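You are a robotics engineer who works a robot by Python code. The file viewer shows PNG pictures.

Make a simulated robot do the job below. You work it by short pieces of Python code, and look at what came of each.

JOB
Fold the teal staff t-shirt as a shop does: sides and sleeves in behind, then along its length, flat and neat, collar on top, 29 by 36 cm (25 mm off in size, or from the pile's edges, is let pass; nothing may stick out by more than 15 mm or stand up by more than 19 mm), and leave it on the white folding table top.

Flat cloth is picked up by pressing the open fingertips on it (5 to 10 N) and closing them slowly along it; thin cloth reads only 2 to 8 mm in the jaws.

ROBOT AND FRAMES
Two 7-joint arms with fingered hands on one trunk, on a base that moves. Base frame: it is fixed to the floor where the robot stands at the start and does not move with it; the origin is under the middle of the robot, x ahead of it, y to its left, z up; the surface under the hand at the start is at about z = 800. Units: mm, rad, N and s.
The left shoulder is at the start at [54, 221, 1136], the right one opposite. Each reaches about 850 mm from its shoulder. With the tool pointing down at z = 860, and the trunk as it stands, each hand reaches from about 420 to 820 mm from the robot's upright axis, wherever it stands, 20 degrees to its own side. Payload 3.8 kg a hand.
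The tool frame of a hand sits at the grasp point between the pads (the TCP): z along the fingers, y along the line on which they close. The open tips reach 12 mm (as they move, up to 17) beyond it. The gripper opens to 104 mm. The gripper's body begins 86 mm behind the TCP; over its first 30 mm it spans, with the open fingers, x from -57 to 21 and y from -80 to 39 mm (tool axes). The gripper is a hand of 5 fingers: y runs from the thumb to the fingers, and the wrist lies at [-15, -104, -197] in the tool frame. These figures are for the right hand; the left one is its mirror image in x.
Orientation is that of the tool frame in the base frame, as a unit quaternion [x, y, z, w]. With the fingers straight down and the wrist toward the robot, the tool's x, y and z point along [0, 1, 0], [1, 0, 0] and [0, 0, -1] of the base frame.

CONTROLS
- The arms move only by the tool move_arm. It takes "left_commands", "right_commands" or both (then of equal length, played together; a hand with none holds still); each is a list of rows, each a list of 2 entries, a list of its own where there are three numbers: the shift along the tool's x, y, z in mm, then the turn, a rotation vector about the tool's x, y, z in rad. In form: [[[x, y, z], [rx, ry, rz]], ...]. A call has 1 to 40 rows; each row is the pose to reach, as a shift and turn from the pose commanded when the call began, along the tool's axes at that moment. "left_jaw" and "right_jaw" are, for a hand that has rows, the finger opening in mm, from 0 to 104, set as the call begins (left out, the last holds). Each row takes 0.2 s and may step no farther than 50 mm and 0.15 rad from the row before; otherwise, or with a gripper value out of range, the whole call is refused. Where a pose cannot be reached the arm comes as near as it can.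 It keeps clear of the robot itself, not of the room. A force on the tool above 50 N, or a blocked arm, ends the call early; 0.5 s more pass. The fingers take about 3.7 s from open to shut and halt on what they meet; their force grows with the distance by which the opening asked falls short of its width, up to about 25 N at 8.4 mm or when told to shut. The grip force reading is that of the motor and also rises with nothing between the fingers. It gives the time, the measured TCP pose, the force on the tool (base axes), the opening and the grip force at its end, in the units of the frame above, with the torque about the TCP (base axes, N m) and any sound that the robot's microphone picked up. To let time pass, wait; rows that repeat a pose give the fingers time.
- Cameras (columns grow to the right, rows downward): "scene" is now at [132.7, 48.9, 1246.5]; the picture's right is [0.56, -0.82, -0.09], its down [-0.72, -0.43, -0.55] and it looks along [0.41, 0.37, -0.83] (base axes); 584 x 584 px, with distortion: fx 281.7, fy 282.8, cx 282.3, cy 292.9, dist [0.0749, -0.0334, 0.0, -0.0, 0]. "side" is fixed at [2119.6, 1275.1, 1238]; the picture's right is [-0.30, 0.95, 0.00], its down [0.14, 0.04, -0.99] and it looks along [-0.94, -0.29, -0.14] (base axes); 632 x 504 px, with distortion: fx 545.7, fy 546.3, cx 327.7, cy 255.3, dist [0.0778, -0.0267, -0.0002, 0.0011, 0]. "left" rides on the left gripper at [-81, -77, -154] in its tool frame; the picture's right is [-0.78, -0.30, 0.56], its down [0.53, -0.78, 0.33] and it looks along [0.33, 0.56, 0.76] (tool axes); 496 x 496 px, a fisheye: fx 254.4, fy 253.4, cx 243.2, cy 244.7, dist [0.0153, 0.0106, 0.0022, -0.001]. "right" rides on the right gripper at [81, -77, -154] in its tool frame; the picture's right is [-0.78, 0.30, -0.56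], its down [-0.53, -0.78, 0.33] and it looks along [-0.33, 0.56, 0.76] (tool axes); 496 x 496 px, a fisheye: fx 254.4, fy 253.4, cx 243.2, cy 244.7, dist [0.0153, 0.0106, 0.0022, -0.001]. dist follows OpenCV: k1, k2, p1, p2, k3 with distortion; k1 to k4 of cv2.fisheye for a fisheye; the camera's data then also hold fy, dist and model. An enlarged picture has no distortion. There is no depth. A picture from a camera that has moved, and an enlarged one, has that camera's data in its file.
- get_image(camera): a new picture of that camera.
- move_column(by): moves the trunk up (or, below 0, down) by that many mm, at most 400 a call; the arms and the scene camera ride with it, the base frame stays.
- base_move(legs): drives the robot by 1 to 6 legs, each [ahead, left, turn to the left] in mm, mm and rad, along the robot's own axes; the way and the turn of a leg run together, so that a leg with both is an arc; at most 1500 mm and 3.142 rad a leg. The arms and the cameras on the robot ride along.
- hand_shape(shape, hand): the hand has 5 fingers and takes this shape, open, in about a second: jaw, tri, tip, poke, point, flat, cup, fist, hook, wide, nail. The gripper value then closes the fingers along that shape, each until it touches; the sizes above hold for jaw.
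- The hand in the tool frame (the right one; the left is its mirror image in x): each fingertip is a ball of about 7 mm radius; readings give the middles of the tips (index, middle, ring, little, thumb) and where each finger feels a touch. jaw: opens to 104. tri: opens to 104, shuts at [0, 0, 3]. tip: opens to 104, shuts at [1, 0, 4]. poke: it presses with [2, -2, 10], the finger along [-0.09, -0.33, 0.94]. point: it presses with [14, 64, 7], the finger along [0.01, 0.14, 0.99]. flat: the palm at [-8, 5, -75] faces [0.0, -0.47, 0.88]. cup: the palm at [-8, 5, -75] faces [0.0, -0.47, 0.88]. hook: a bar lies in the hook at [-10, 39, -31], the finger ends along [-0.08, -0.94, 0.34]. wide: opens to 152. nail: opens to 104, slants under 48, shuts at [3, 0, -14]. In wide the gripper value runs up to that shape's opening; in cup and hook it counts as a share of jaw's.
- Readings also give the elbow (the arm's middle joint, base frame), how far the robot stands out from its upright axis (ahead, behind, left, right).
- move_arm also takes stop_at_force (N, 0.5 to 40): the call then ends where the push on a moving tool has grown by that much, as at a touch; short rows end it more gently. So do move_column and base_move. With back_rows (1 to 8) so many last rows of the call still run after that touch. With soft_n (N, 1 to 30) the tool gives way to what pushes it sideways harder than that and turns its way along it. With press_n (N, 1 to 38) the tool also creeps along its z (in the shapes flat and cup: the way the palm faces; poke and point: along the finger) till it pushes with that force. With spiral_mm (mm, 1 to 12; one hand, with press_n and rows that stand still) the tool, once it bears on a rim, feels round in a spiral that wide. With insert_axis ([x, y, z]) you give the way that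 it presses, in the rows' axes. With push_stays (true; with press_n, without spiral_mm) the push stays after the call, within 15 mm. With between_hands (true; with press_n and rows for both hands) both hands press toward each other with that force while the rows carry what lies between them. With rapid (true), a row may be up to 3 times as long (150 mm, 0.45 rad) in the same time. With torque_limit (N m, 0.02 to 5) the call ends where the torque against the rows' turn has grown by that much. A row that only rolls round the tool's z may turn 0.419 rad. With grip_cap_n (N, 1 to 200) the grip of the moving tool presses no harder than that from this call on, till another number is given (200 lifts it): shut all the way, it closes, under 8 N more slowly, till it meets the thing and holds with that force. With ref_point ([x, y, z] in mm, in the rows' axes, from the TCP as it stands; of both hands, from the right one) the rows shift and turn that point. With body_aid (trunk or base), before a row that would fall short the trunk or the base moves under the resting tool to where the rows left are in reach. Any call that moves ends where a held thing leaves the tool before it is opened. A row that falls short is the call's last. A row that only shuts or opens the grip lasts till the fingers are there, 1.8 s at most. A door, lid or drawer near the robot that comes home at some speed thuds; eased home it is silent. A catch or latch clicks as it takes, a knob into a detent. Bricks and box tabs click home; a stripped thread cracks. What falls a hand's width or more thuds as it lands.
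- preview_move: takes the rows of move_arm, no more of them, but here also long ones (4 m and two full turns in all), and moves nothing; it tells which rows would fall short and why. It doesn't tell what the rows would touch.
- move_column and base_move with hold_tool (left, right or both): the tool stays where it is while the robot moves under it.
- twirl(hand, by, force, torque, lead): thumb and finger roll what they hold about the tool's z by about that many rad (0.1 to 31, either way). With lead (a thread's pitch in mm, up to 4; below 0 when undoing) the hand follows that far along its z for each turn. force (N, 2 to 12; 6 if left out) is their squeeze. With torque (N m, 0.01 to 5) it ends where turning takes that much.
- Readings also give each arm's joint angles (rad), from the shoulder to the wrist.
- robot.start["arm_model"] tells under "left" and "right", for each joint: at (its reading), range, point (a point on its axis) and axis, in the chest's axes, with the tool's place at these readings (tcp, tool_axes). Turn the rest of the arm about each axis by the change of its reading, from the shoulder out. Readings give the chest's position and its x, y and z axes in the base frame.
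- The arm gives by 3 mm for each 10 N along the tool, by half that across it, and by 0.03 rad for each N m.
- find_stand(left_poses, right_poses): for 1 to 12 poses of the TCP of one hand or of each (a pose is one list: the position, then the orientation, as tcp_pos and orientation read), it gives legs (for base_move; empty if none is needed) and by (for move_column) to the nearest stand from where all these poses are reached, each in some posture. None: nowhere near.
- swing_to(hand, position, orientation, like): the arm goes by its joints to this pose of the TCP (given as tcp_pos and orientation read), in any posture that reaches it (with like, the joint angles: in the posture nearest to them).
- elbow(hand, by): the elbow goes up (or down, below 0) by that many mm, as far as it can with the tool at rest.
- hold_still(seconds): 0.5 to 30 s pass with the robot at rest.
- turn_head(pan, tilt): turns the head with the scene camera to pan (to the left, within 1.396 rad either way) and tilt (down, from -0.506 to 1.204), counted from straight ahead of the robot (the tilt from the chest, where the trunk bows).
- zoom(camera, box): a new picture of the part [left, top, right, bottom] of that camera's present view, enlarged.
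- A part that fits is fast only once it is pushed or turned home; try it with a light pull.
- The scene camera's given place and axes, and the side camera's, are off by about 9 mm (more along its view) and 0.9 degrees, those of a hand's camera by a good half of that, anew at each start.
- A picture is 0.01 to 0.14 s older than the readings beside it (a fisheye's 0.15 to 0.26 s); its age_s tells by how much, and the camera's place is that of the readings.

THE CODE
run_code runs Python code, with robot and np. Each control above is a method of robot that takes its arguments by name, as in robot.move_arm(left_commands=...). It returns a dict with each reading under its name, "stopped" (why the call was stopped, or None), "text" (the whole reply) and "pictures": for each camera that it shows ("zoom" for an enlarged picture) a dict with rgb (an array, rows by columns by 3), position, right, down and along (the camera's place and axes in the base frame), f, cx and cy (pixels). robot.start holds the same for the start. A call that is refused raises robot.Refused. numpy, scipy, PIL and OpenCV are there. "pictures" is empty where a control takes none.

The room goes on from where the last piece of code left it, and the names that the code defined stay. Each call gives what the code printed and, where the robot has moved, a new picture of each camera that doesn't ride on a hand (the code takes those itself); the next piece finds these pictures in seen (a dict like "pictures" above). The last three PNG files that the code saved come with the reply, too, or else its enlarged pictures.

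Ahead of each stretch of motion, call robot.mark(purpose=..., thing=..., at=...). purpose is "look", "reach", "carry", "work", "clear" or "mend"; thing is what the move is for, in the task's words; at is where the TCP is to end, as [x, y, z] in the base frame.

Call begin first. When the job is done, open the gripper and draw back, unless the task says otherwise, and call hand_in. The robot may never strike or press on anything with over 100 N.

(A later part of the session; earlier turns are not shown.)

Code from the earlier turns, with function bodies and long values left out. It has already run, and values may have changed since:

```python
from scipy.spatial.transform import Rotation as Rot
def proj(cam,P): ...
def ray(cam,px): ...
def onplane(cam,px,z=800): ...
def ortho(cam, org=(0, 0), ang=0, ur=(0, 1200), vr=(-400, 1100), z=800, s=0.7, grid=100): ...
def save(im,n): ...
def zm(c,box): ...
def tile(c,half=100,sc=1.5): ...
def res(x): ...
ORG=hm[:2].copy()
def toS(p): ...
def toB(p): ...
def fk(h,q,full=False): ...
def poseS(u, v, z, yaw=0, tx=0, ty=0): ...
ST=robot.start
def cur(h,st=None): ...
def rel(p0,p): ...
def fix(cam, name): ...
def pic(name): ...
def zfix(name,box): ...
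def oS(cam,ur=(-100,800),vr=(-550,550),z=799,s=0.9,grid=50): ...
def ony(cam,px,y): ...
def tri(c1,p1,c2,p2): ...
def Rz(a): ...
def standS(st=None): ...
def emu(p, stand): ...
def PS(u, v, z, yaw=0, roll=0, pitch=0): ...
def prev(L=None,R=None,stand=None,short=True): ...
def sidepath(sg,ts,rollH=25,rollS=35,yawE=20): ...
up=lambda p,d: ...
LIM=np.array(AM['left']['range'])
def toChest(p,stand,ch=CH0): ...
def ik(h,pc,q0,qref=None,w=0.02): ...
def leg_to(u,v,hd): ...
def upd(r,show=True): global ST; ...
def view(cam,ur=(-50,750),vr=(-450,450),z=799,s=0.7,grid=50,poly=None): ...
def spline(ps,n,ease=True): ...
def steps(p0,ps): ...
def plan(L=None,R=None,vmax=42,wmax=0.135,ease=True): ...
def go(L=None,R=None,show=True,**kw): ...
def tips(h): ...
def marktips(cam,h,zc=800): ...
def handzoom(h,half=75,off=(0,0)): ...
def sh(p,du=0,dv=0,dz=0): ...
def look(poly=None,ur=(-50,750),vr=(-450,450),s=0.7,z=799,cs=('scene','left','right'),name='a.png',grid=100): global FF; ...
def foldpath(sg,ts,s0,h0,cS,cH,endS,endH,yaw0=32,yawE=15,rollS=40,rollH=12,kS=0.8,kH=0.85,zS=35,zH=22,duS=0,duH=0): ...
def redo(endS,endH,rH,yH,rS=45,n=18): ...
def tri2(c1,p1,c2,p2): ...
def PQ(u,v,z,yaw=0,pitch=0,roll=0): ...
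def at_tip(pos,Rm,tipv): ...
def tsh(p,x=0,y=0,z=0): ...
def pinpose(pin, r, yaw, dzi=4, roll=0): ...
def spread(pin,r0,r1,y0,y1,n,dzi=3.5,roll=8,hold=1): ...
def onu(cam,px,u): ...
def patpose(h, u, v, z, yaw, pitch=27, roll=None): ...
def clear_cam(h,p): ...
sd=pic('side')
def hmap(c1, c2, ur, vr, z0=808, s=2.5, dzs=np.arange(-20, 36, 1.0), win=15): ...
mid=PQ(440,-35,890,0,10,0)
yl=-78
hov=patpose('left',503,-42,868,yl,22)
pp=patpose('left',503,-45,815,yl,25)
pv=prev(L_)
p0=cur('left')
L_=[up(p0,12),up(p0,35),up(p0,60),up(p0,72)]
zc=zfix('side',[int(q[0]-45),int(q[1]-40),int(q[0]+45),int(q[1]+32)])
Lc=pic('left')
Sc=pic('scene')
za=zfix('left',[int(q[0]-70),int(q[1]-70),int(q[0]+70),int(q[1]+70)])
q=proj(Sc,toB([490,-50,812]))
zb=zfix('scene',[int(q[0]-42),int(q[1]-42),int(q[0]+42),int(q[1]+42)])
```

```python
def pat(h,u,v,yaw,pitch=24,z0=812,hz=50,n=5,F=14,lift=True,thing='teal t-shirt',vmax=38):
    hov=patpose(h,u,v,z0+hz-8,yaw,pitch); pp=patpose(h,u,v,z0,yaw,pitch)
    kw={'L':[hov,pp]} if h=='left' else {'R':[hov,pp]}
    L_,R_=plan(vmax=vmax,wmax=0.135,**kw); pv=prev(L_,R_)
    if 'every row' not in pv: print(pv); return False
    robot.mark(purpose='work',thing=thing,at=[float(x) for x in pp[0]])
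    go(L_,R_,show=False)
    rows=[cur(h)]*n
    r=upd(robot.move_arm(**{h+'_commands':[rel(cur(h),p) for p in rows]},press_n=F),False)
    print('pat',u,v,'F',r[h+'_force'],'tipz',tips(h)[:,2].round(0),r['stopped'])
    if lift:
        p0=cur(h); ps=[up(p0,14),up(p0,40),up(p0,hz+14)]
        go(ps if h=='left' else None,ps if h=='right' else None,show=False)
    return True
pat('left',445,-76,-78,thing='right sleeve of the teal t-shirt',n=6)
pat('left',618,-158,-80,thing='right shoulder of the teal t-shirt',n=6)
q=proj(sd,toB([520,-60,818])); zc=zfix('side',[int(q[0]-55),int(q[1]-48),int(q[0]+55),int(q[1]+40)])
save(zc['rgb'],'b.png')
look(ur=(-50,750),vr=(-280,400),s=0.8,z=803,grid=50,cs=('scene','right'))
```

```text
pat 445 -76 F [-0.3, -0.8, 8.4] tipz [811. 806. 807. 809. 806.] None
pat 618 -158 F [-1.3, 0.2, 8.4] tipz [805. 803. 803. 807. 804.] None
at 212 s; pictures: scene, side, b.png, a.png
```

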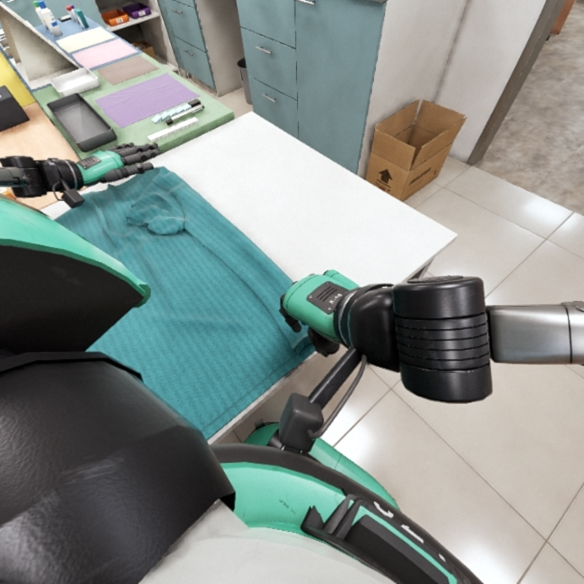

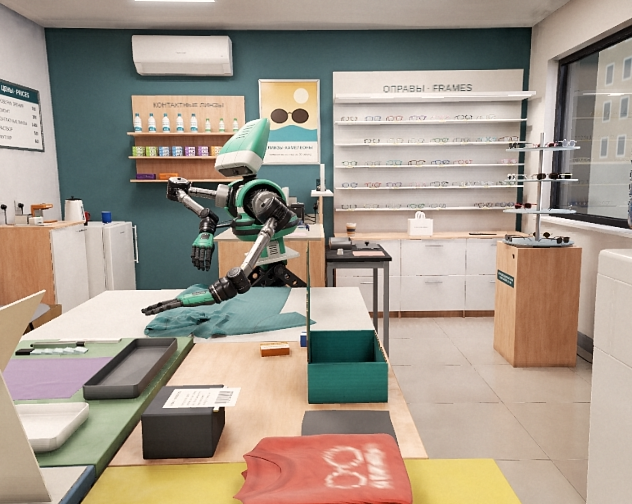

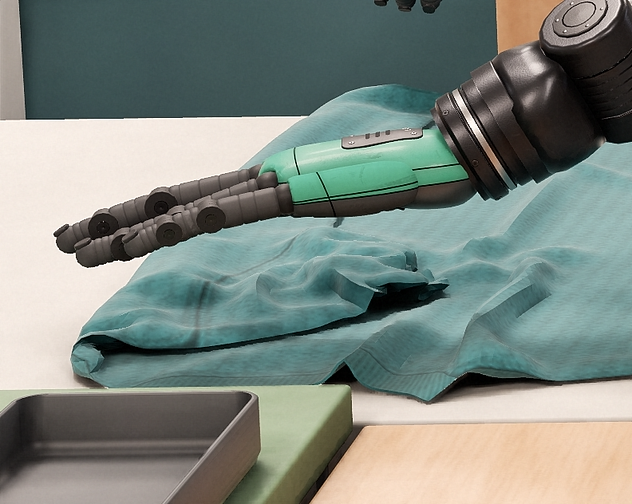

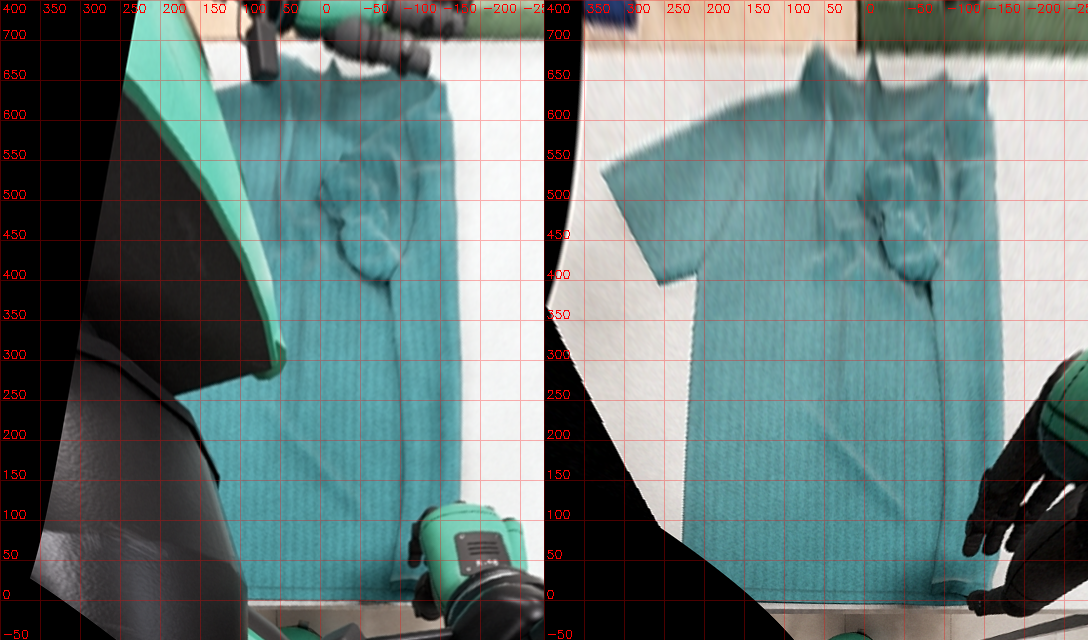

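```python
Rr=pic('right'); Lc=pic('left'); Sc=pic('scene')
print(ST['stands out'], toS(Rr['position']))
def viewR(cam,z,s=0.5,half=650):
    x,y,h=ST['robot x, y, heading']
    return ortho(cam,np.array([x,y,0.]) if len(ORG)==3 else np.array([x,y]),h,(-half,half),(-half,half),z,s,100)
save(np.hstack([viewR(Rr,250),viewR(Sc,250)]),'a.png')
save(np.hstack([Rr['rgb'],Lc['rgb']]),'b.png')
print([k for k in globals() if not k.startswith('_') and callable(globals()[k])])
```

```text
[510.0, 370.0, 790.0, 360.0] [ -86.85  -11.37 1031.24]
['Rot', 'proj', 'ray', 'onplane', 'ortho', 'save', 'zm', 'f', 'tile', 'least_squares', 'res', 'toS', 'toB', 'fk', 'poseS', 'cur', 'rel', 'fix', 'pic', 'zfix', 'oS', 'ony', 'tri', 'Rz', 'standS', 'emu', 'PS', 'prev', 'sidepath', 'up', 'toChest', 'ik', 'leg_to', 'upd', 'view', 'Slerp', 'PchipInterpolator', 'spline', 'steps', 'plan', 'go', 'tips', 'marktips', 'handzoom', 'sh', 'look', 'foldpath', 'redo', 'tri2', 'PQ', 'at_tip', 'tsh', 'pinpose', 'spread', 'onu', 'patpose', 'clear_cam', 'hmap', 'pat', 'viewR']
at 212 s; pictures: a.png, b.png
```

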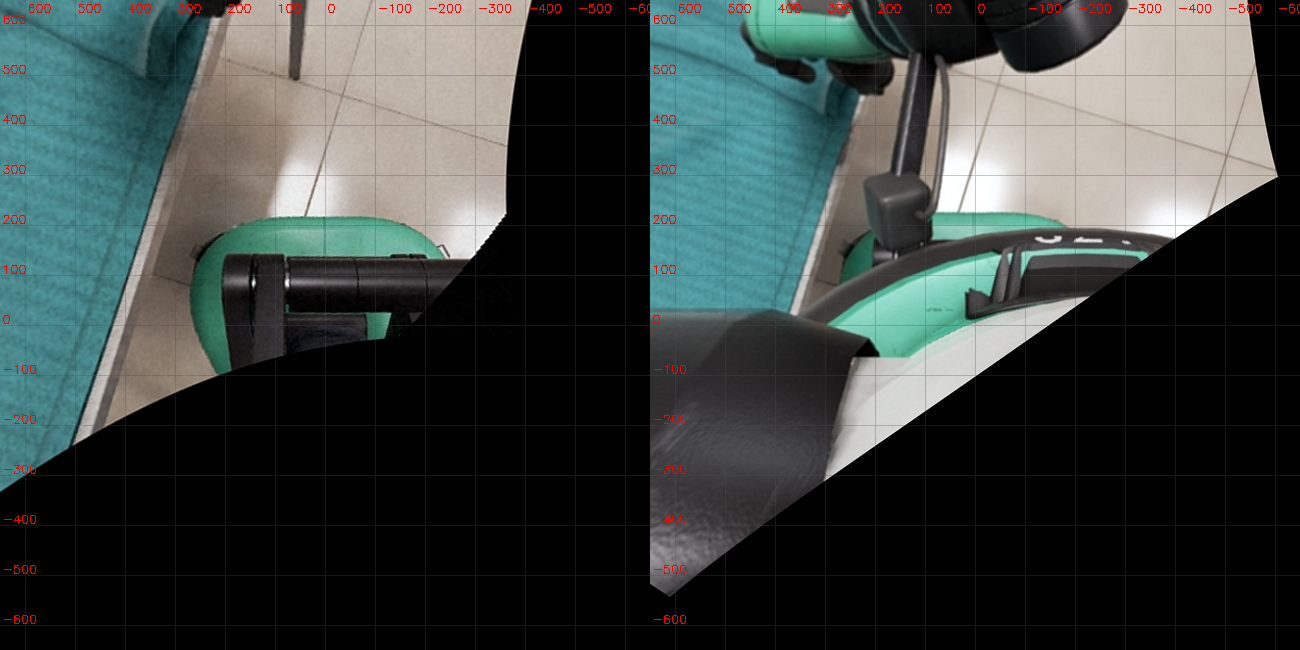

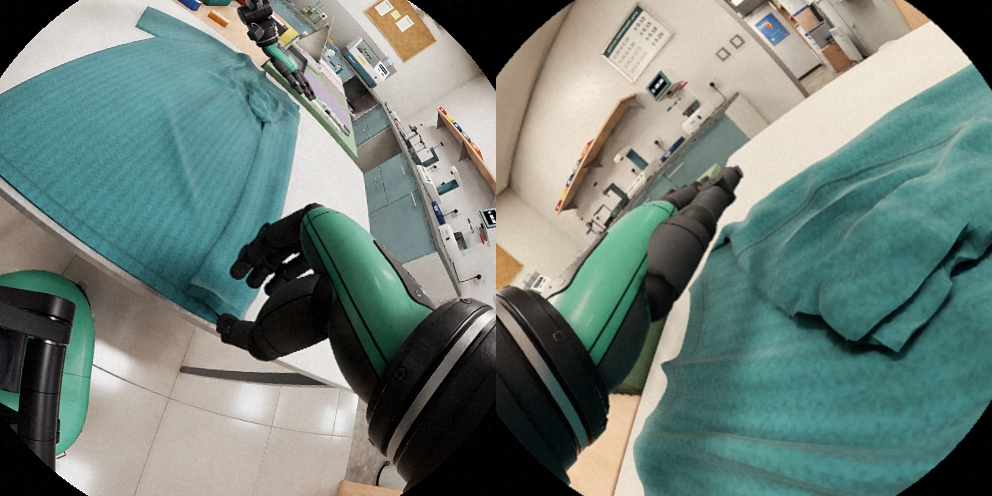

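```python
for h in ('left','right'):
    print(h,robot.start[h+'_joint angles'],[j['range'] for j in robot.start['arm_model'][h]['joints']] if 'joints' in robot.start['arm_model'][h] else robot.start['arm_model'][h])
look(ur=(-50,750),vr=(-250,420),s=1.0,z=799,grid=50,cs=('right',))
```

```text
left [-0.674, 1.187, 1.597, 2.021, 1.592, -1.698, 0.073] {'at': [-0.67457, 1.1877, 1.5961, 2.02074, 1.59122, -1.69855, 0.07365], 'range': [[-1.15192, 2.96706], [-0.40143, 2.56563], [-2.56563, 2.56563], [0.03491, 2.51327], [-2.86234, 2.86234], [-2.00713, 2.00713], [-3.00197, 3.00197]], 'point': [[39.7, 151.9, 0.2], [39.7, 221.0, 0.3], [19.3, 302.2, -25.3], [-11.9, 502.9, -63.1], [52.6, 525.3, 21.9], [187.5, 510.4, 198.9], [226.6, 510.3, 160.2]], 'axis': [[0.0, -1.0, -0.0001], [0.7811, 0.0001, -0.6244], [0.2334, -0.9275, 0.2919], [0.7955, 0.0096, -0.6059], [-0.605, 0.067, -0.7934], [-0.0493, -0.9977, -0.0467], [-0.7112, 0.0023, 0.703]], 'slides': [False, False, False, False, False, False, False], 'tcp': [319.5, 494.7, 18.9], 'tool_axes': [[-0.0024, 1.0, -0.0057], [0.9894, 0.0032, 0.1448], [0.1449, -0.0053, -0.9894]]}
right [1.787, 0.38, -1.262, 1.745, -2.087, 1.719, -1.908] {'at': [1.78792, 0.37996, -1.26187, 1.74585, -2.08759, 1.7188, -1.90712], 'range': [[-1.15192, 2.96706], [-0.40143, 2.56563], [-2.56563, 2.56563], [0.03491, 2.51327], [-2.86234, 2.86234], [-2.00713, 2.00713], [-3.00197, 3.00197]], 'point': [[39.7, -152.2, 0.2], [39.7, -221.2, 0.2], [119.2, -253.7, 17.7], [312.8, -303.4, 69.7], [353.0, -211.4, 112.4], [379.1, -2.7, 186.5], [418.4, -2.6, 148.0]], 'axis': [[0.0, -1.0, -0.0001], [0.2156, 0.0001, -0.9765], [0.9069, -0.3709, 0.2002], [-0.3155, -0.2825, 0.9059], [0.1172, 0.9357, 0.3326], [-0.6628, 0.3231, -0.6754], [0.7142, 0.0018, -0.7]], 'slides': [False, False, False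, False, False, False, False], 'tcp': [511.7, 12.4, 7.0], 'tool_axes': [[-0.0064, 1.0, -0.004], [0.9888, 0.007, 0.1491], [0.1491, -0.003, -0.9888]]}
at 212 s; pictures: a.png
```

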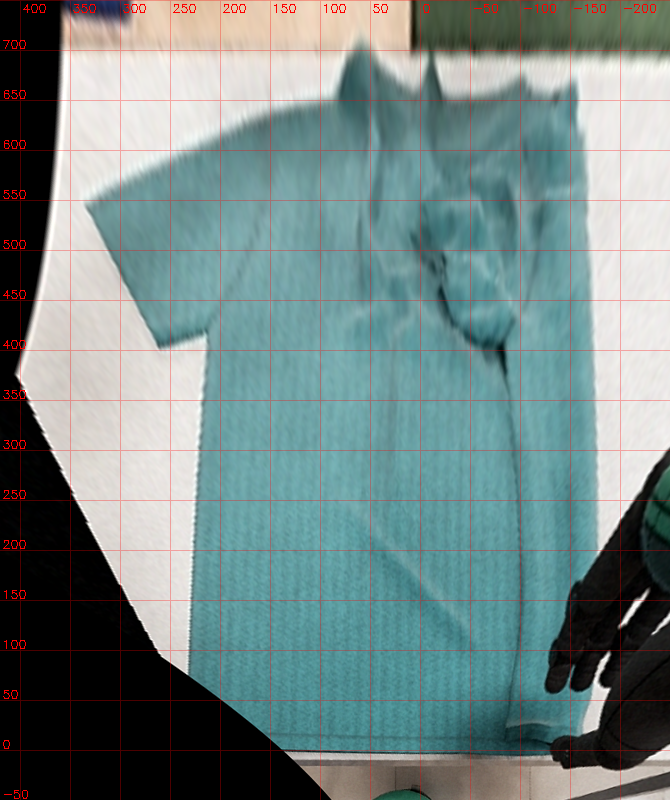

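```python
A=(-214,-110,np.radians(73)); B=(-218,-260,np.radians(73))
seqR=[(PQ(533,297,815,80,0,0),A),(PQ(518,310,825,80,0,0),A),(PQ(516,270,905,83,0,0),A),(PQ(515,200,965,88,5,0),A),(PQ(511,50,965,88,5,0),B),(PQ(514,-25,905,95,15,0),B),(PQ(515,-55,828,100,22,0),B)]
seqL=[(PQ(22,210,812,90,0,0),A),(PQ(22,180,850,90,0,0),A),(PQ(22,125,868,90,5,0),A),(PQ(22,125,868,90,5,0),B),(PQ(22,62,825,90,20,0),B)]
rng=np.random.default_rng(0)
for h,seq in (('right',seqR),('left',seqL)):
    sols=[]
    for k in range(40):
        q=rng.uniform(LIM[:,0]*0.8,LIM[:,1]*0.8); ok=True; Q=[]; E=[]
        for p,st in seq:
            q,e,pts=ik(h,toChest(p,st),q); Q.append(q); E.append(e)
            if len(Q)==1: el=pts[3]
        Q=np.array(Q); mg=min((Q-LIM[:,0]).min(),(LIM[:,1]-Q).min())
        sols.append((max(E),-mg,np.abs(np.diff(Q,axis=0)).sum(),Q,el))
    sols.sort(key=lambda s:(s[0]>2,s[1]))
    for s in sols[:7]: print(h,round(s[0],1),round(-s[1],2),round(s[2],1),s[3][0].round(2),s[3][-1].round(2),s[4].round())
for st,ps in ((A,[seqR[0][0],seqR[1][0]]),(B,[seqR[-1][0]])):
    for p in ps: print('R',prev(None,[p],st))
for st,ps in ((A,[seqL[0][0],seqL[2][0]]),(B,[seqL[-1][0]])):
    for p in ps: print('L',prev([p],None,st))
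```

```text
right 0.0 0.47 6.2 [ 1.39  0.97 -1.39  0.5  -1.11  0.87  2.32] [ 1.44  1.61 -1.93  0.98  0.04  1.03  1.26] [ 236. -447. 1080.]
right 0.0 0.47 6.2 [ 1.44  0.97 -1.51  0.5  -1.01  0.85  2.3 ] [ 1.56  1.61 -2.04  0.98  0.03  1.03  1.27] [ 237. -447. 1084.]
right 0.0 0.47 5.3 [ 1.11  0.8  -0.23  0.5   1.09 -1.08 -0.83] [ 0.24  0.83  0.82  0.98  1.48 -1.53 -1.4 ] [ 243. -427. 1040.]
right 0.0 0.44 5.0 [ 1.11  0.77 -0.12  0.5   0.99 -1.11 -0.84] [ 0.29  0.8   0.87  0.98  1.39 -1.57 -1.41] [ 245. -423. 1038.]
right 0.0 0.38 4.8 [ 1.1   0.74  0.02  0.5  -2.28  1.13  2.28] [ 0.36  0.76  0.93  0.98 -1.86  1.62  1.72] [ 248. -418. 1034.]
right 0.0 0.35 4.7 [ 1.1   0.72  0.08  0.5  -2.34  1.14  2.27] [ 0.39  0.75  0.96  0.98 -1.91  1.65  1.71] [ 250. -416. 1033.]
right 0.1 0.32 4.7 [ 1.1   0.7   0.13  0.5   0.75 -1.15 -0.89] [ 0.42  0.73  0.98  0.98  1.18 -1.67 -1.44] [ 252. -414. 1032.]
left 0.0 0.08 3.3 [ 1.67 -0.12 -1.9   1.74  0.95 -1.66  2.25] [ 1.7  -0.31 -2.03  1.71  0.8  -1.87  2.4 ] [ 341.  157. 1112.]
left 0.0 0.02 3.3 [ 1.82 -0.18 -1.99  1.74 -2.06  1.54 -0.82] [ 1.85 -0.38 -2.1   1.71 -2.18  1.77 -0.65] [ 338.  142. 1150.]
left 0.0 0.0 3.4 [ 0.24 -0.35 -0.97  1.74  2.38  1.79 -2.14] [ 0.3  -0.25 -1.19  1.72  2.17  1.76 -1.96] [ 97.  96. 874.]
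left 1.3 0.0 3.4 [ 0.24 -0.36 -0.97  1.74 -0.77 -1.79  1.  ] [ 0.29 -0.25 -1.18  1.71 -0.98 -1.75  1.17] [ 94.  95. 874.]
left 31.8 0.0 3.3 [ 2.02 -0.29 -2.11  1.74 -1.87  1.35 -0.74] [ 2.02 -0.4  -2.16  1.72 -2.01  1.63 -0.57] [ 321.  114. 1202.]
left 51.4 0.0 3.0 [ 0.78 -0.1  -1.29  1.76  2.86  2.01 -1.64] [ 0.64 -0.15 -1.39  1.72  2.55  1.98 -1.73] [231. 163. 908.]
left 183.5 0.0 3.5 [-0.34 -0.4  -0.73  1.8   1.75  1.33  3.  ] [-0.08 -0.4  -0.96  1.7   1.79  1.42  3.  ] [-49.  88. 896.]
R right hand would fall short: row 1 (row 1: joint 3, 7 at its end (1 is at the shoulder); short by 392.0 mm and 0.541 rad; another posture of the arm reaches the last pose; with body_aid the robot looks for a place from which the rows are in reach)
R right hand would fall short: row 1 (row 1: joint 3, 7 at its end (1 is at the shoulder); short by 370.0 mm and 0.541 rad; another posture of the arm reaches the last pose; with body_aid the robot looks for a place from which the rows are in reach)
R right hand would fall short: row 1 (row 1: joint 4 at its end (1 is at the shoulder); short by 705.0 mm and 0.768 rad; another posture of the arm reaches the last pose; with body_aid the robot looks for a place from which the rows are in reach)
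L left hand would fall short: row 1 (row 1: the arm would meet the other arm; short by 345.0 mm and 0.244 rad; the last pose is in reach with the trunk moved by 150.0 mm; with body_aid the robot looks for a place from which the rows are in reach)
L left hand would fall short: row 1 (row 1: joint 4 at its end (1 is at the shoulder); short by 514.0 mm and 0.314 rad; the last pose is in reach with the trunk moved by 100.0 mm; with body_aid the robot looks for a place from which the rows are in reach)
L left hand would fall short: row 1 (row 1: joint 4 at its end (1 is at the shoulder); short by 403.0 mm and 0.209 rad; another posture of the arm reaches the last pose; with body_aid the robot looks for a place from which the rows are in reach)
at 212 s; pictures: scene, side
```

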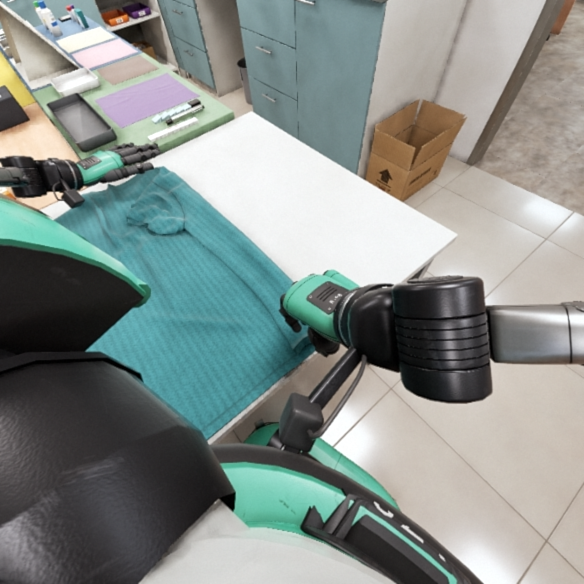

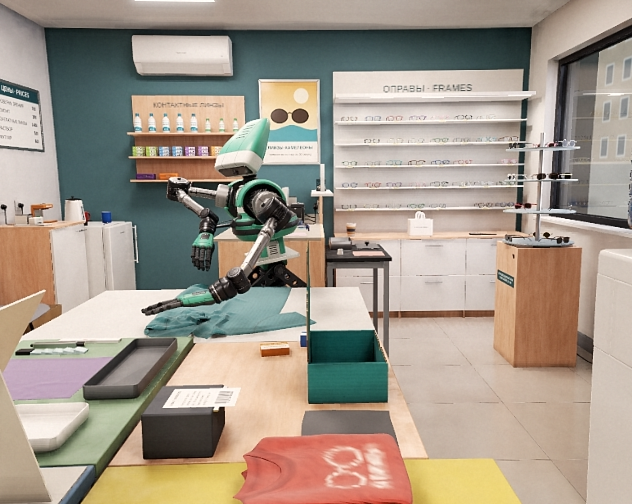

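```python
s0=standS()
def relpose(a,l,z,yaw,pitch=0,roll=0,st=None):
    s=standS() if st is None else st
    c,sn=np.cos(s[2]),np.sin(s[2])
    return PQ(s[0]+a*c-l*sn,s[1]+a*sn+l*c,z,np.degrees(s[2])+yaw,pitch,roll)
tR=relpose(470,-370,940,5); tL=relpose(420,20,930,-35)
qR,e,pts=ik('right',toChest(tR,s0),[1.0,0.8,-0.5,1.3,1.1,-1.2,-0.7]); print(qR.round(2),e,pts[3].round())
qL,e,pts=ik('left',toChest(tL,s0),[1.6,0.2,-1.8,1.8,0.9,-1.2,1.3]); print(qL.round(2),e,pts[3].round())
print(ST['left_joint angles'],toS(cur('left')[0]),toS(tL[0]),toS(tR[0]))
lift=PQ(520,-80,930,-82,5,0)
L_,_=plan(L=[up(cur('left'),60),lift,relpose(470,400,935,-20)],vmax=46,wmax=0.14)
print(len(L_),prev(L_))
```

```text
[ 0.3   0.7   0.32  2.12  0.82 -1.69  0.07] 0.01028924158336843 [ 116. -417.  925.]
[ 1.8   0.82 -1.67  2.28  1.05 -1.1   0.99] 0.005185377986560962 [ 276.  414. 1149.]
[1.08, 1.566, -1.751, 0.89, 0.459, 0.794, 1.124] [595.   -73.01 798.7 ] [ -66.72 -288.17  930.  ] [-424.52 -451.18  940.  ]
13 every row is in reach
at 212 s; pictures: scene, side
```

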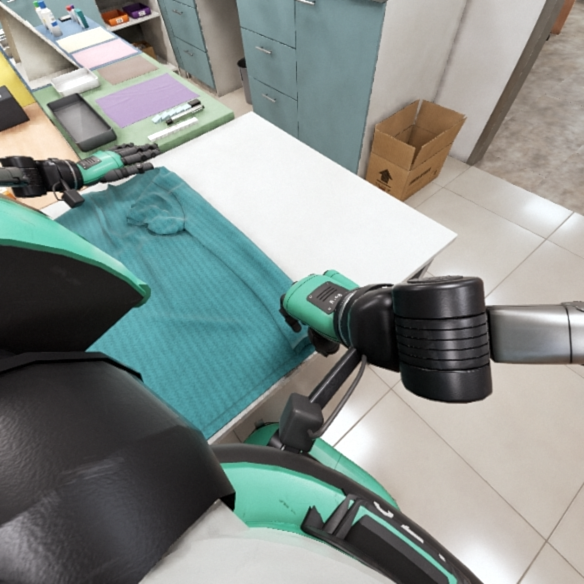

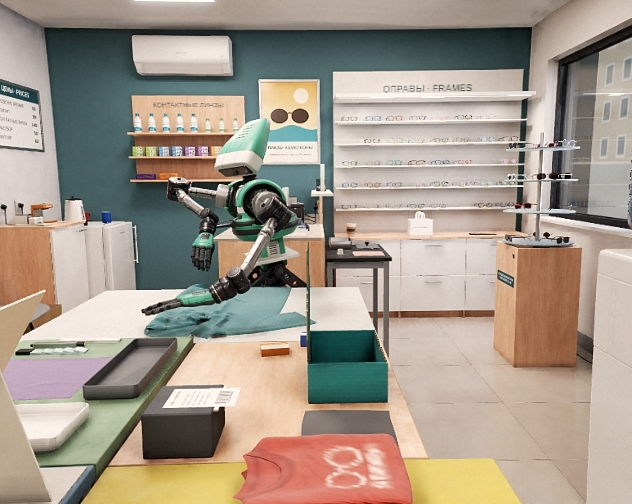

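```python
sd=pic('side')
zq=zfix('side',[190,190,440,390]); save(zq['rgb'],'a.png')
for nm,px,z in (('dark table leg',(388,366),0),('pedestal',(520,366),0),('pedestal2',(495,352),0),('dark top front-left',(326,262),750),('dark top front-left',(326,262),900),('counter corner',(213,238),900),('counter corner',(325,238),900),('counter corner',(325,238),1000)):
    print(nm,z,toS(onplane(sd,px,z)).round())
```

```text
dark table leg 0 [-1302.   796.     0.]
pedestal 0 [-1277.  1649.     0.]
pedestal2 0 [-1562.  1582.     0.]
dark top front-left 750 [-948.  388.  750.]
dark top front-left 900 [  3. 369. 900.]
counter corner 900 [-902. -240.  900.]
counter corner 900 [-843.  382.  900.]
counter corner 1000 [  42.  365. 1000.]
at 212 s; pictures: a.png
```

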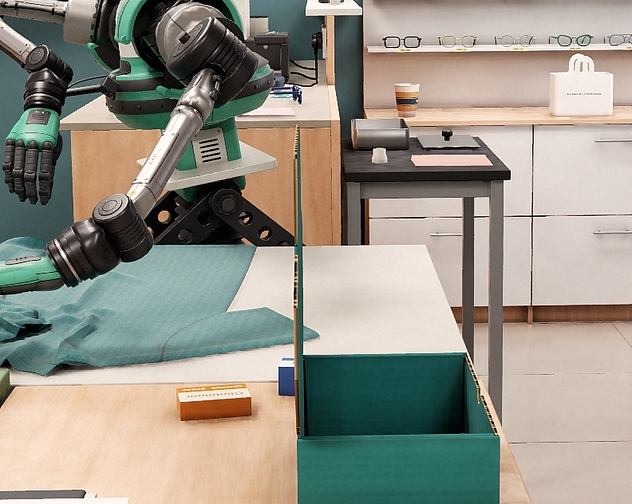

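```python
tL=relpose(440,240,935,-25)
mR=relpose(370,-60,960,45)
L_,R_=plan(L=[up(cur('left'),60),PQ(480,-90,930,-85,3,0),tL],R=[up(cur('right'),30),mR],vmax=47,wmax=0.14)
pv=prev(L_,R_); print(len(L_),pv)
if 'every row' in pv:
    robot.mark(purpose='reach',thing='left sleeve and hem corner of the teal t-shirt',at=[float(x) for x in toB([533,297,870])])
    go(L_,R_)
    upd(robot.hand_shape(shape='jaw',hand='left'),False)
    r=upd(robot.swing_to(hand='right',position=[float(x) for x in tR[0]],orientation=[float(x) for x in Rot.from_matrix(tR[1]).as_quat()],like=[0.8,0.8,-0.4,2.1,0.9,-1.3,0.0]))
    print(ST['left_elbow'],ST['right_elbow'],ST['stands out'])
```

```text
17 left hand would fall short: row 17 (row 17: joint 2, 7 at its end (1 is at the shoulder); short by 11.0 mm and 0.0 rad; another posture of the arm reaches the last pose; with body_aid the robot looks for a place from which the rows are in reach)
at 212 s; pictures: scene, side
```

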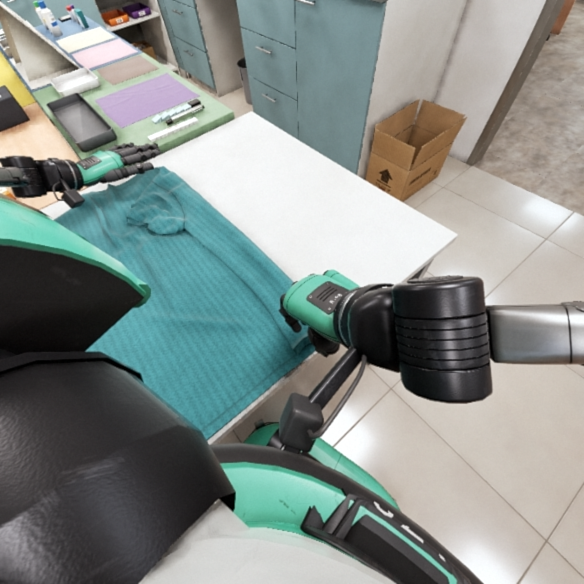

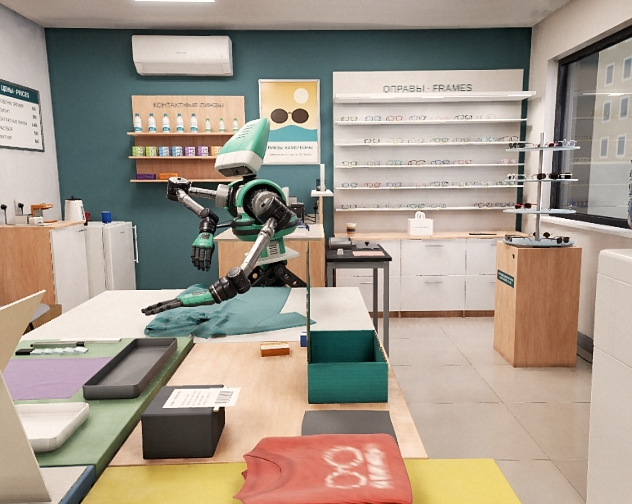

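```python
mR=relpose(330,20,950,60)
L_,R_=plan(L=[up(cur('left'),60),PQ(500,-85,935,-85,3,0)],R=[up(cur('right'),30),mR],vmax=47,wmax=0.14)
pv=prev(L_,R_); print(len(L_),pv)
def swing(h,p,like):
    return upd(robot.swing_to(hand=h,position=[float(x) for x in p[0]],orientation=[float(x) for x in Rot.from_matrix(p[1]).as_quat()],like=[float(x) for x in like]))
if 'every row' in pv:
    robot.mark(purpose='reach',thing='left sleeve and hem corner of the teal t-shirt',at=[float(x) for x in toB([533,297,870])])
    go(L_,R_)
    upd(robot.hand_shape(shape='jaw',hand='left'),False)
    swing('right',tR,[0.8,0.8,-0.4,2.1,0.9,-1.3,0.0])
    tL=relpose(420,40,930,-30)
    swing('left',tL,[1.8,0.8,-1.67,2.28,1.05,-1.1,1.0])
    print(ST['left_elbow'],ST['right_elbow'],ST['stands out'])
```

```text
6 every row is in reach
t 213.9 stopped None stand [-209.9  107.2  -72.8]
left [500.4 -85.2 934.4] F [0.2, 0.1, 0.2] w 0.0 g 0.1 q [ 0.87  1.95 -1.08  1.49 -0.67  0.78  2.19]
right [ -93.3 -202.   949.8] F [0.5, 0.0, -1.1] w 29.0 g 0.1 q [ 2.1   0.75 -1.86  2.4  -1.84  0.83 -2.39]
t 220.2 stopped None stand [-209.9  107.2  -72.8]
left [499.7 -85.5 934.8] F [0.1, 0.0, 0.4] w 101.1 g 0.1 q [ 0.87  1.95 -1.08  1.49 -0.67  0.78  2.19]
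right [-424.4 -451.1  940. ] F [0.2, 0.2, -0.9] w 29.0 g 0.1 q [ 0.08  1.23  0.25  2.09  1.14 -1.27  0.34]
t 223.1 stopped None stand [-209.9  107.2  -72.8]
left [ -47.1 -282.4  930. ] F [0.3, 0.1, 0.3] w 101.1 g 0.1 q [ 1.75  0.87 -1.62  2.3   1.01 -1.17  1.04]
right [-424.2 -451.5  940. ] F [0.0, 0.0, -0.8] w 29.0 g 0.0 q [ 0.09  1.23  0.25  2.09  1.14 -1.27  0.34]
[466.2, 346.9, 1139.0] [-393.9, -39.1, 1042.0] [540.0, 370.0, 480.0, 570.0]
at 223 s; pictures: scene, side
```

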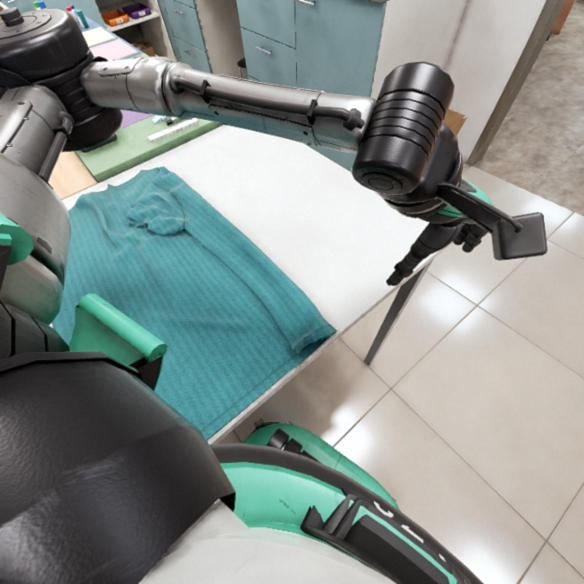

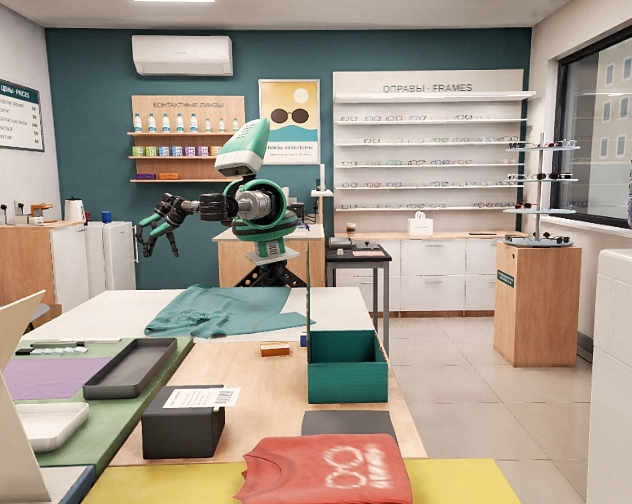

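```python
def prevseq(L=None,R=None):
    kw={}
    for h,ps in (('left',L),('right',R)):
        if ps: kw[h+'_commands']=[rel(cur(h),emu(p,st)) for p,st in ps]
    t=robot.preview_move(**kw)['text']
    return ' | '.join(l[:170] for l in t.split('\n') if 'fingertips' not in l)
for hd,u0,vA,vB in ((73,-214,-110,-260),(65,-222,-95,-245),(58,-230,-80,-230)):
    A=(u0,vA,np.radians(hd)); B=(u0,vB,np.radians(hd))
    sR=[(PQ(533,297,880,80,0,0),A),(PQ(533,297,812,80,0,0),A),(PQ(518,310,825,80,0,0),A),(PQ(516,270,905,83,0,0),A),(PQ(515,200,965,88,5,0),A),(PQ(511,50,965,88,5,0),B),(PQ(514,-25,905,95,15,0),B),(PQ(515,-55,828,100,22,0),B)]
    print(hd,'R',prevseq(None,sR))
    for y in (90,75,60):
        sL=[(PQ(22,210,880,y,0,0),A),(PQ(22,210,810,y,0,0),A),(PQ(22,180,850,y,0,0),A),(PQ(22,125,868,y,5,0),A),(PQ(22,125,868,y,5,0),B),(PQ(22,62,825,y,15,0),B)]
        print('  ',y,prevseq(sL,None))
```

```text
73 R every row is in reach
   90 every row is in reach
   75 every row is in reach
   60 every row is in reach
65 R right hand would fall short: row 1, 2, 3 (row 1: the arm is stretched; short by 10.0 mm and 0.0 rad; another posture of the arm reaches the last pose; with body_aid the r
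   90 every row is in reach
   75 every row is in reach
   60 every row is in reach
58 R right hand would fall short: row 1, 2, 3, 4 (row 1: the arm is stretched; short by 27.0 mm and 0.035 rad; another posture of the arm reaches the last pose; with body_aid 
   90 every row is in reach
   75 every row is in reach
   60 every row is in reach
at 223 s; pictures: scene, side
```

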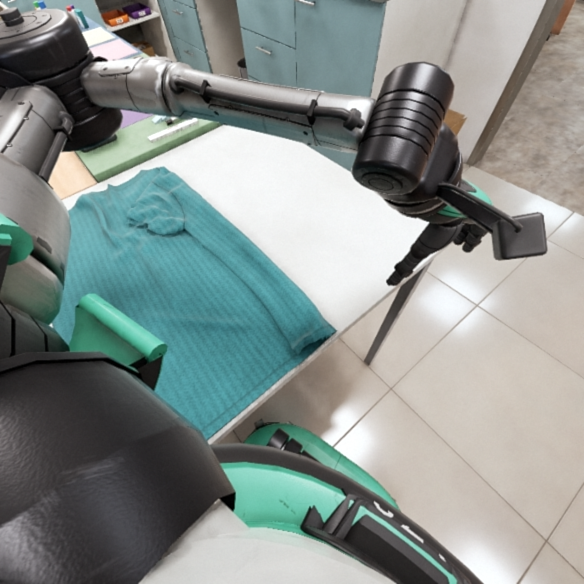

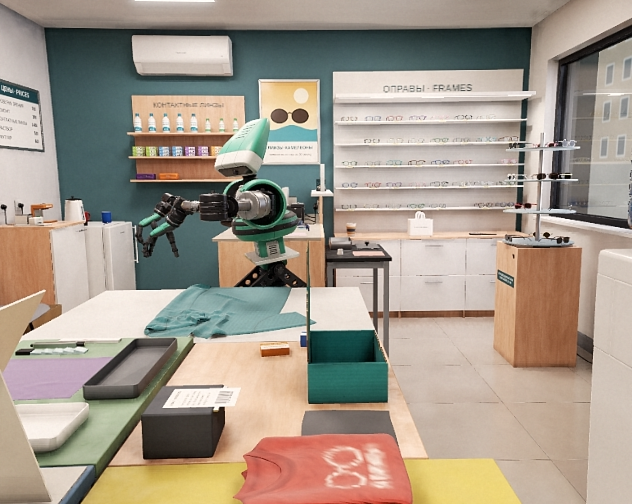

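```python
leg=leg_to(-212,-105,73); print(leg)
r=upd(robot.base_move(legs=[leg]))
print(r['text'].split('\n')[0:3])
upd(robot.turn_head(pan=-0.62,tilt=0.862),False)
look(ur=(-50,750),vr=(-280,420),s=0.8,z=799,grid=50)
```

```text
[-3.205072509787102, -282.44234053120573, 2.5448929051815607]
t 229.4 stopped None stand [-208.4  -99.7   73.5]
left [-128.2  319.6  930. ] F [-0.1, 0.0, 0.1] w 101.1 g 0.1 q [ 1.75  0.87 -1.62  2.3   1.01 -1.17  1.04]
right [279.4 252.1 939.4] F [-0.5, -0.1, -0.9] w 29.0 g 0.1 q [ 0.08  1.23  0.25  2.09  1.14 -1.27  0.34]
['time: 229.4', 'left_tcp_pos: [-24.0, 536.9, 930.0]', 'left_orientation: [0.235, 0.972, 0.001, 0.0]']
at 231 s; pictures: scene, side, a.png
```

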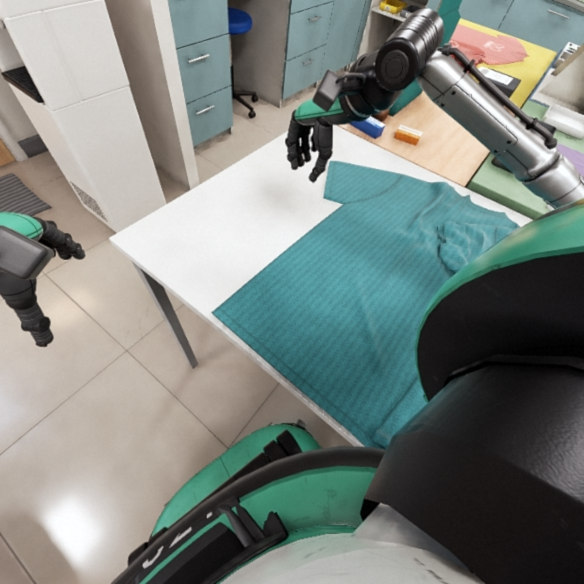

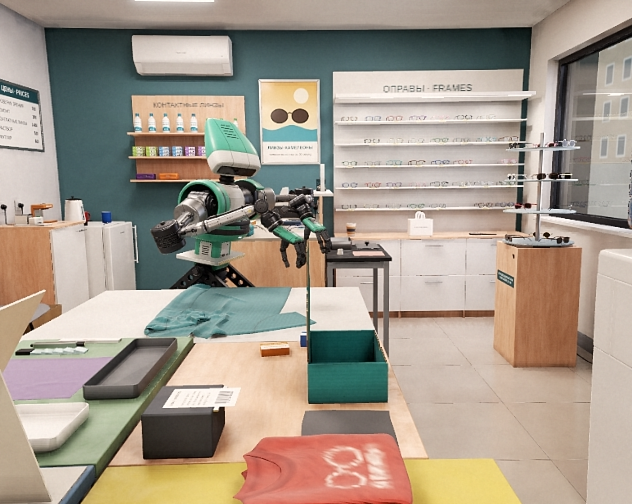

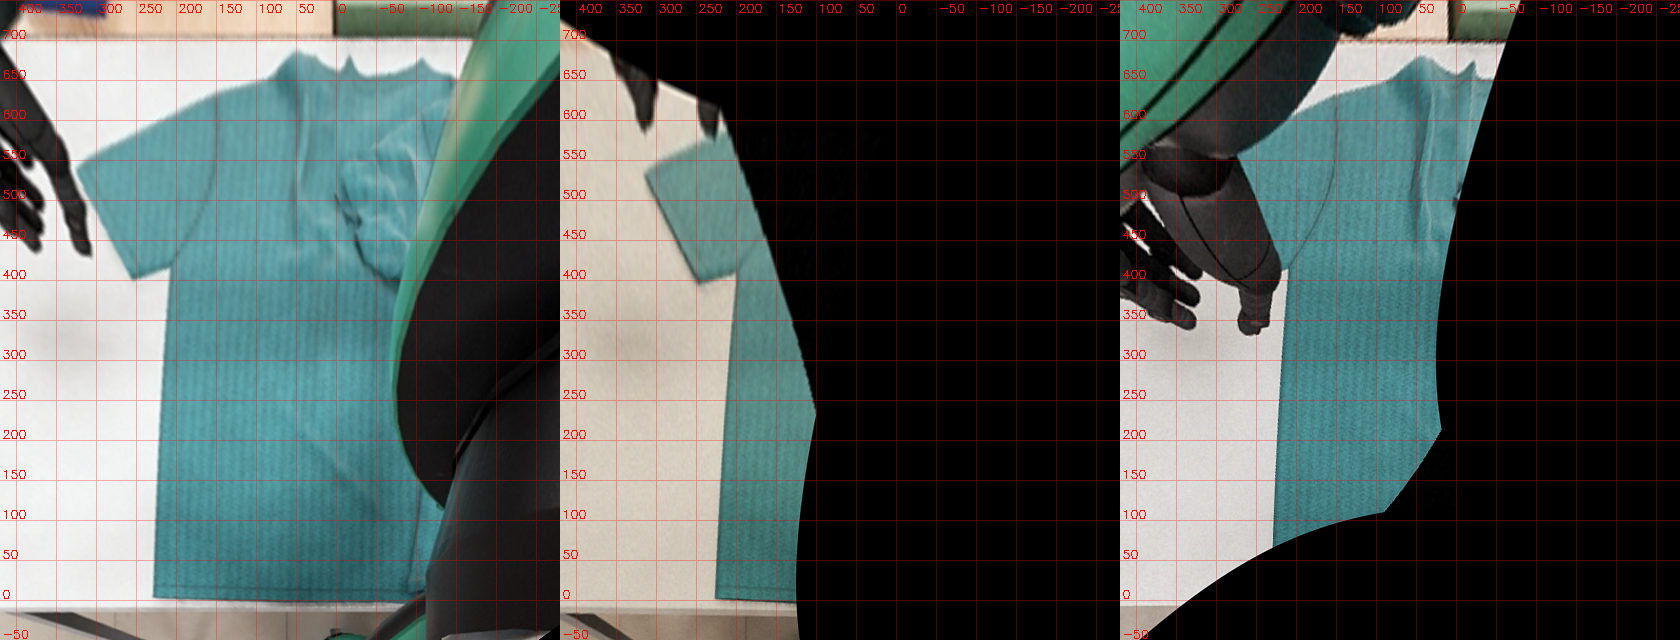

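```python
tr=PQ(528,287,858,78,0,0); tl=PQ(24,200,855,88,0,0)
L_,R_=plan(L=[PQ(-10,225,895,75,0,0),tl],R=[PQ(480,283,895,78,0,0),tr],vmax=44,wmax=0.135)
pv=prev(L_,R_); print(len(L_),pv)
if 'every row' in pv:
    robot.mark(purpose='reach',thing='left sleeve and hem corner of the teal t-shirt',at=[float(x) for x in tr[0]])
    go(L_+[L_[-1]]*2,R_+[R_[-1]]*2,left_jaw=38,right_jaw=38)
    print(tips('left').round(1)); print(tips('right').round(1))
    zL=handzoom('left',75,(10,30)); zR=handzoom('right',75,(-10,30))
    save(np.hstack([marktips(zL,'left',800),marktips(zR,'right',800)]),'a.png')
    save(np.hstack([view(zL,(-50,110),(130,290),799,3,20),view(zR,(450,610),(220,380),799,3,20)]),'b.png')
```

```text
8 every row is in reach
t 234.0 stopped None stand [-208.5  -99.7   73.3]
left [ 23.9 199.9 854.7] F [-0.1, -0.1, 0.4] w 38.8 g 0.1 q [ 1.51 -0.09 -1.68  1.82  0.79 -1.9   2.1 ]
right [528.3 286.6 857.7] F [-0.5, -0.1, -0.7] w 36.8 g 0.1 q [ 0.93  0.97 -0.26  0.85  1.2  -1.15 -0.59]
  > left_mean force: [-0.05, 0.12, 0.37]
  > right_mean force: [-0.08, 0.14, -0.91]
[[ 31.2 225.6 850.2]
 [ 13.9 225.8 850.2]
 [ -1.6 227.3 854.8]
 [-18.8 229.3 866.5]
 [ 23.2 172.3 851.4]]
[[527.6 313.4 854.3]
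 [545.1 309.7 855.2]
 [560.  307.  857.1]
 [575.9 304.8 869.3]
 [522.5 260.6 854.4]]
at 234 s; pictures: scene, side, a.png, b.png
```

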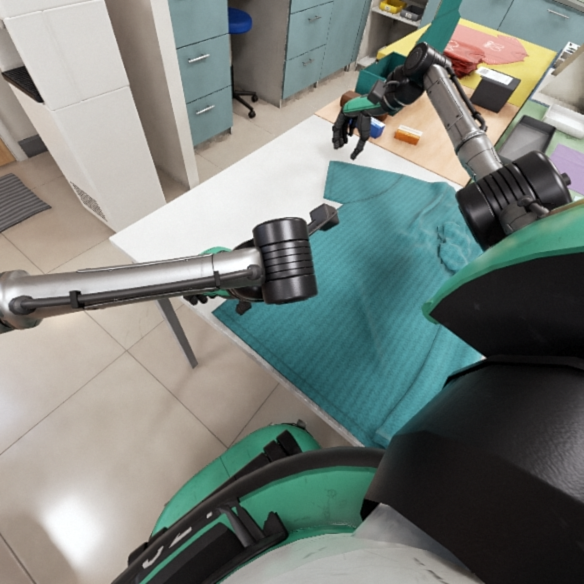

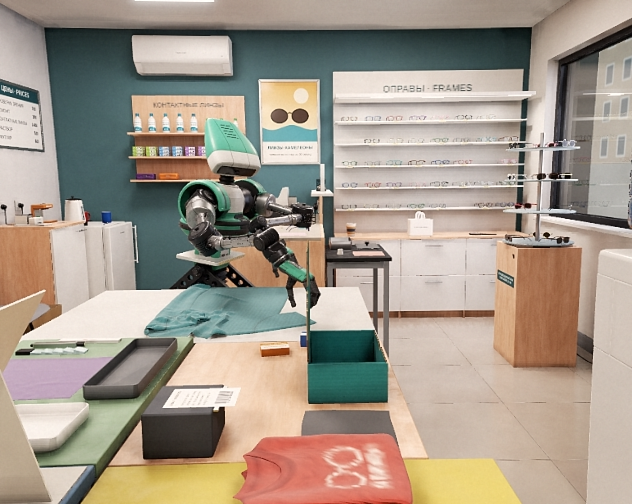

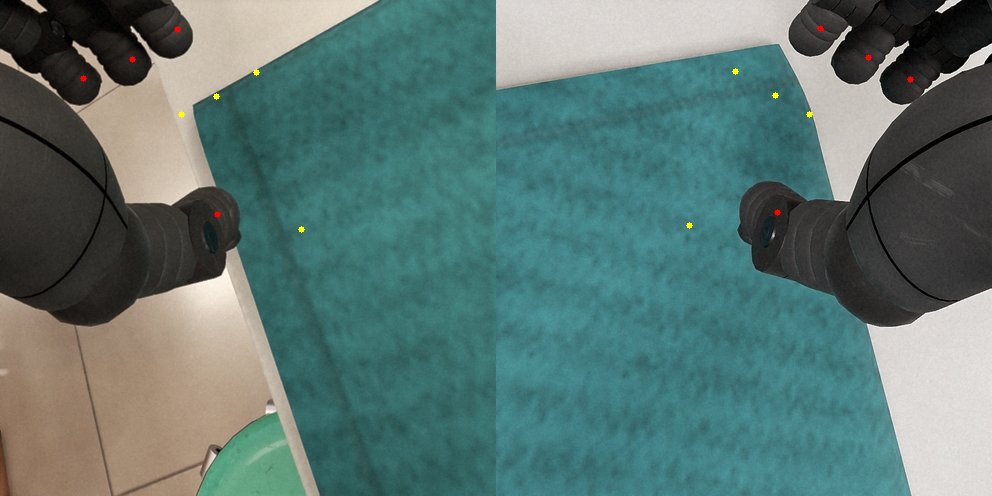

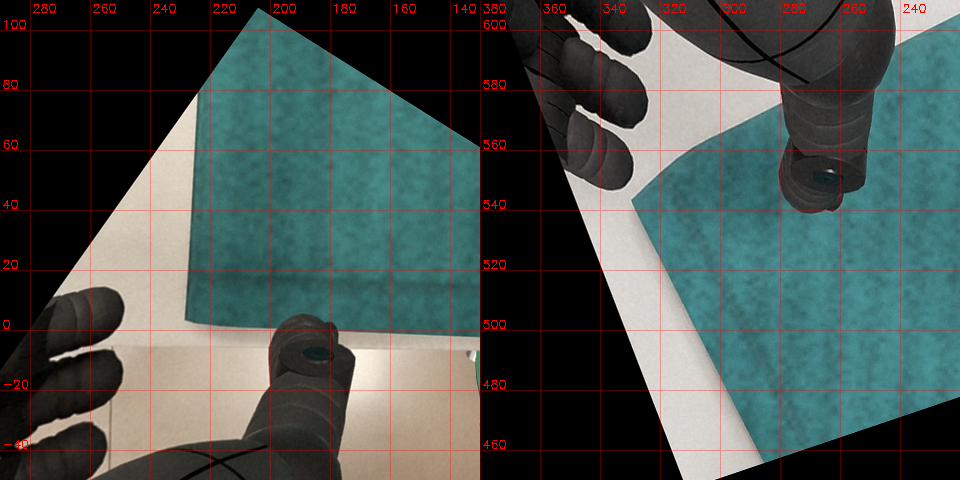

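```python
tr=PQ(531.5,291,817,78,0,0); tl=PQ(25,197,814,88,0,0)
L_,R_=plan(L=[tl],R=[tr],vmax=20)
pv=prev(L_+[up(tl,-6),sh(tl,0,-19,-6)],R_+[up(tr,-6),up(tr,-6)]); print(len(L_),pv)
if 'every row' in pv:
    robot.mark(purpose='reach',thing='left sleeve and hem corner of the teal t-shirt',at=[float(x) for x in tr[0]])
    go(L_,R_,show=False)
    go([cur('left')]*4,[cur('right')]*4,press_n=7)
    pl,pr=cur('left'),cur('right')
    L_=[tsh(pl,0,-min(17,2.6*(i+1)),0) for i in range(9)]
    go(L_,[pr]*9,press_n=7,left_jaw=0,right_jaw=0)
    print(tips('left').round(1)); print(tips('right').round(1))
    zL=handzoom('left',75); zR=handzoom('right',75)
    save(np.hstack([zL['rgb'],zR['rgb']]),'a.png')
```

```text
3 every row is in reach
t 236.4 stopped None stand [-208.5  -99.7   73.3]
left [ 24.5 196.6 810.3] F [0.1, 0.4, 7.6] w 38.8 g 0.0 q [ 1.34 -0.09 -1.7   1.76  0.61 -1.89  2.05]
right [530.8 291.  813.3] F [-0.3, -1.0, 7.3] w 38.1 g 0.1 q [ 0.94  0.9  -0.27  0.72  1.19 -1.06 -0.68]
  > left_mean force: [-0.13, 0.21, 4.45]
  > right_mean force: [-0.36, -0.39, 3.34]
t 238.7 stopped None stand [-208.5  -99.7   73.3]
left [ 24.  179.8 811.1] F [-0.3, 0.4, 8.1] w 0.0 g 25.1 q [ 1.32 -0.11 -1.71  1.78  0.6  -1.92  2.08]
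right [530.5 291.3 813.9] F [-0.8, -1.1, 6.9] w 0.0 g 24.9 q [ 0.94  0.9  -0.27  0.72  1.19 -1.06 -0.68]
  > left_mean force: [-0.26, 0.6, 7.96]
  > right_mean force: [-1.05, -0.33, 7.32]
[[ 30.  182.8 807.1]
 [ 12.3 182.5 807.2]
 [ -3.3 181.4 810.1]
 [-18.9 183.6 823.3]
 [ 23.7 170.  808.2]]
[[525.7 298.  808.4]
 [540.4 291.  809.5]
 [556.9 285.  813.1]
 [572.  284.1 826.4]
 [528.6 283.4 810.8]]
at 240 s; pictures: scene, side, a.png
```

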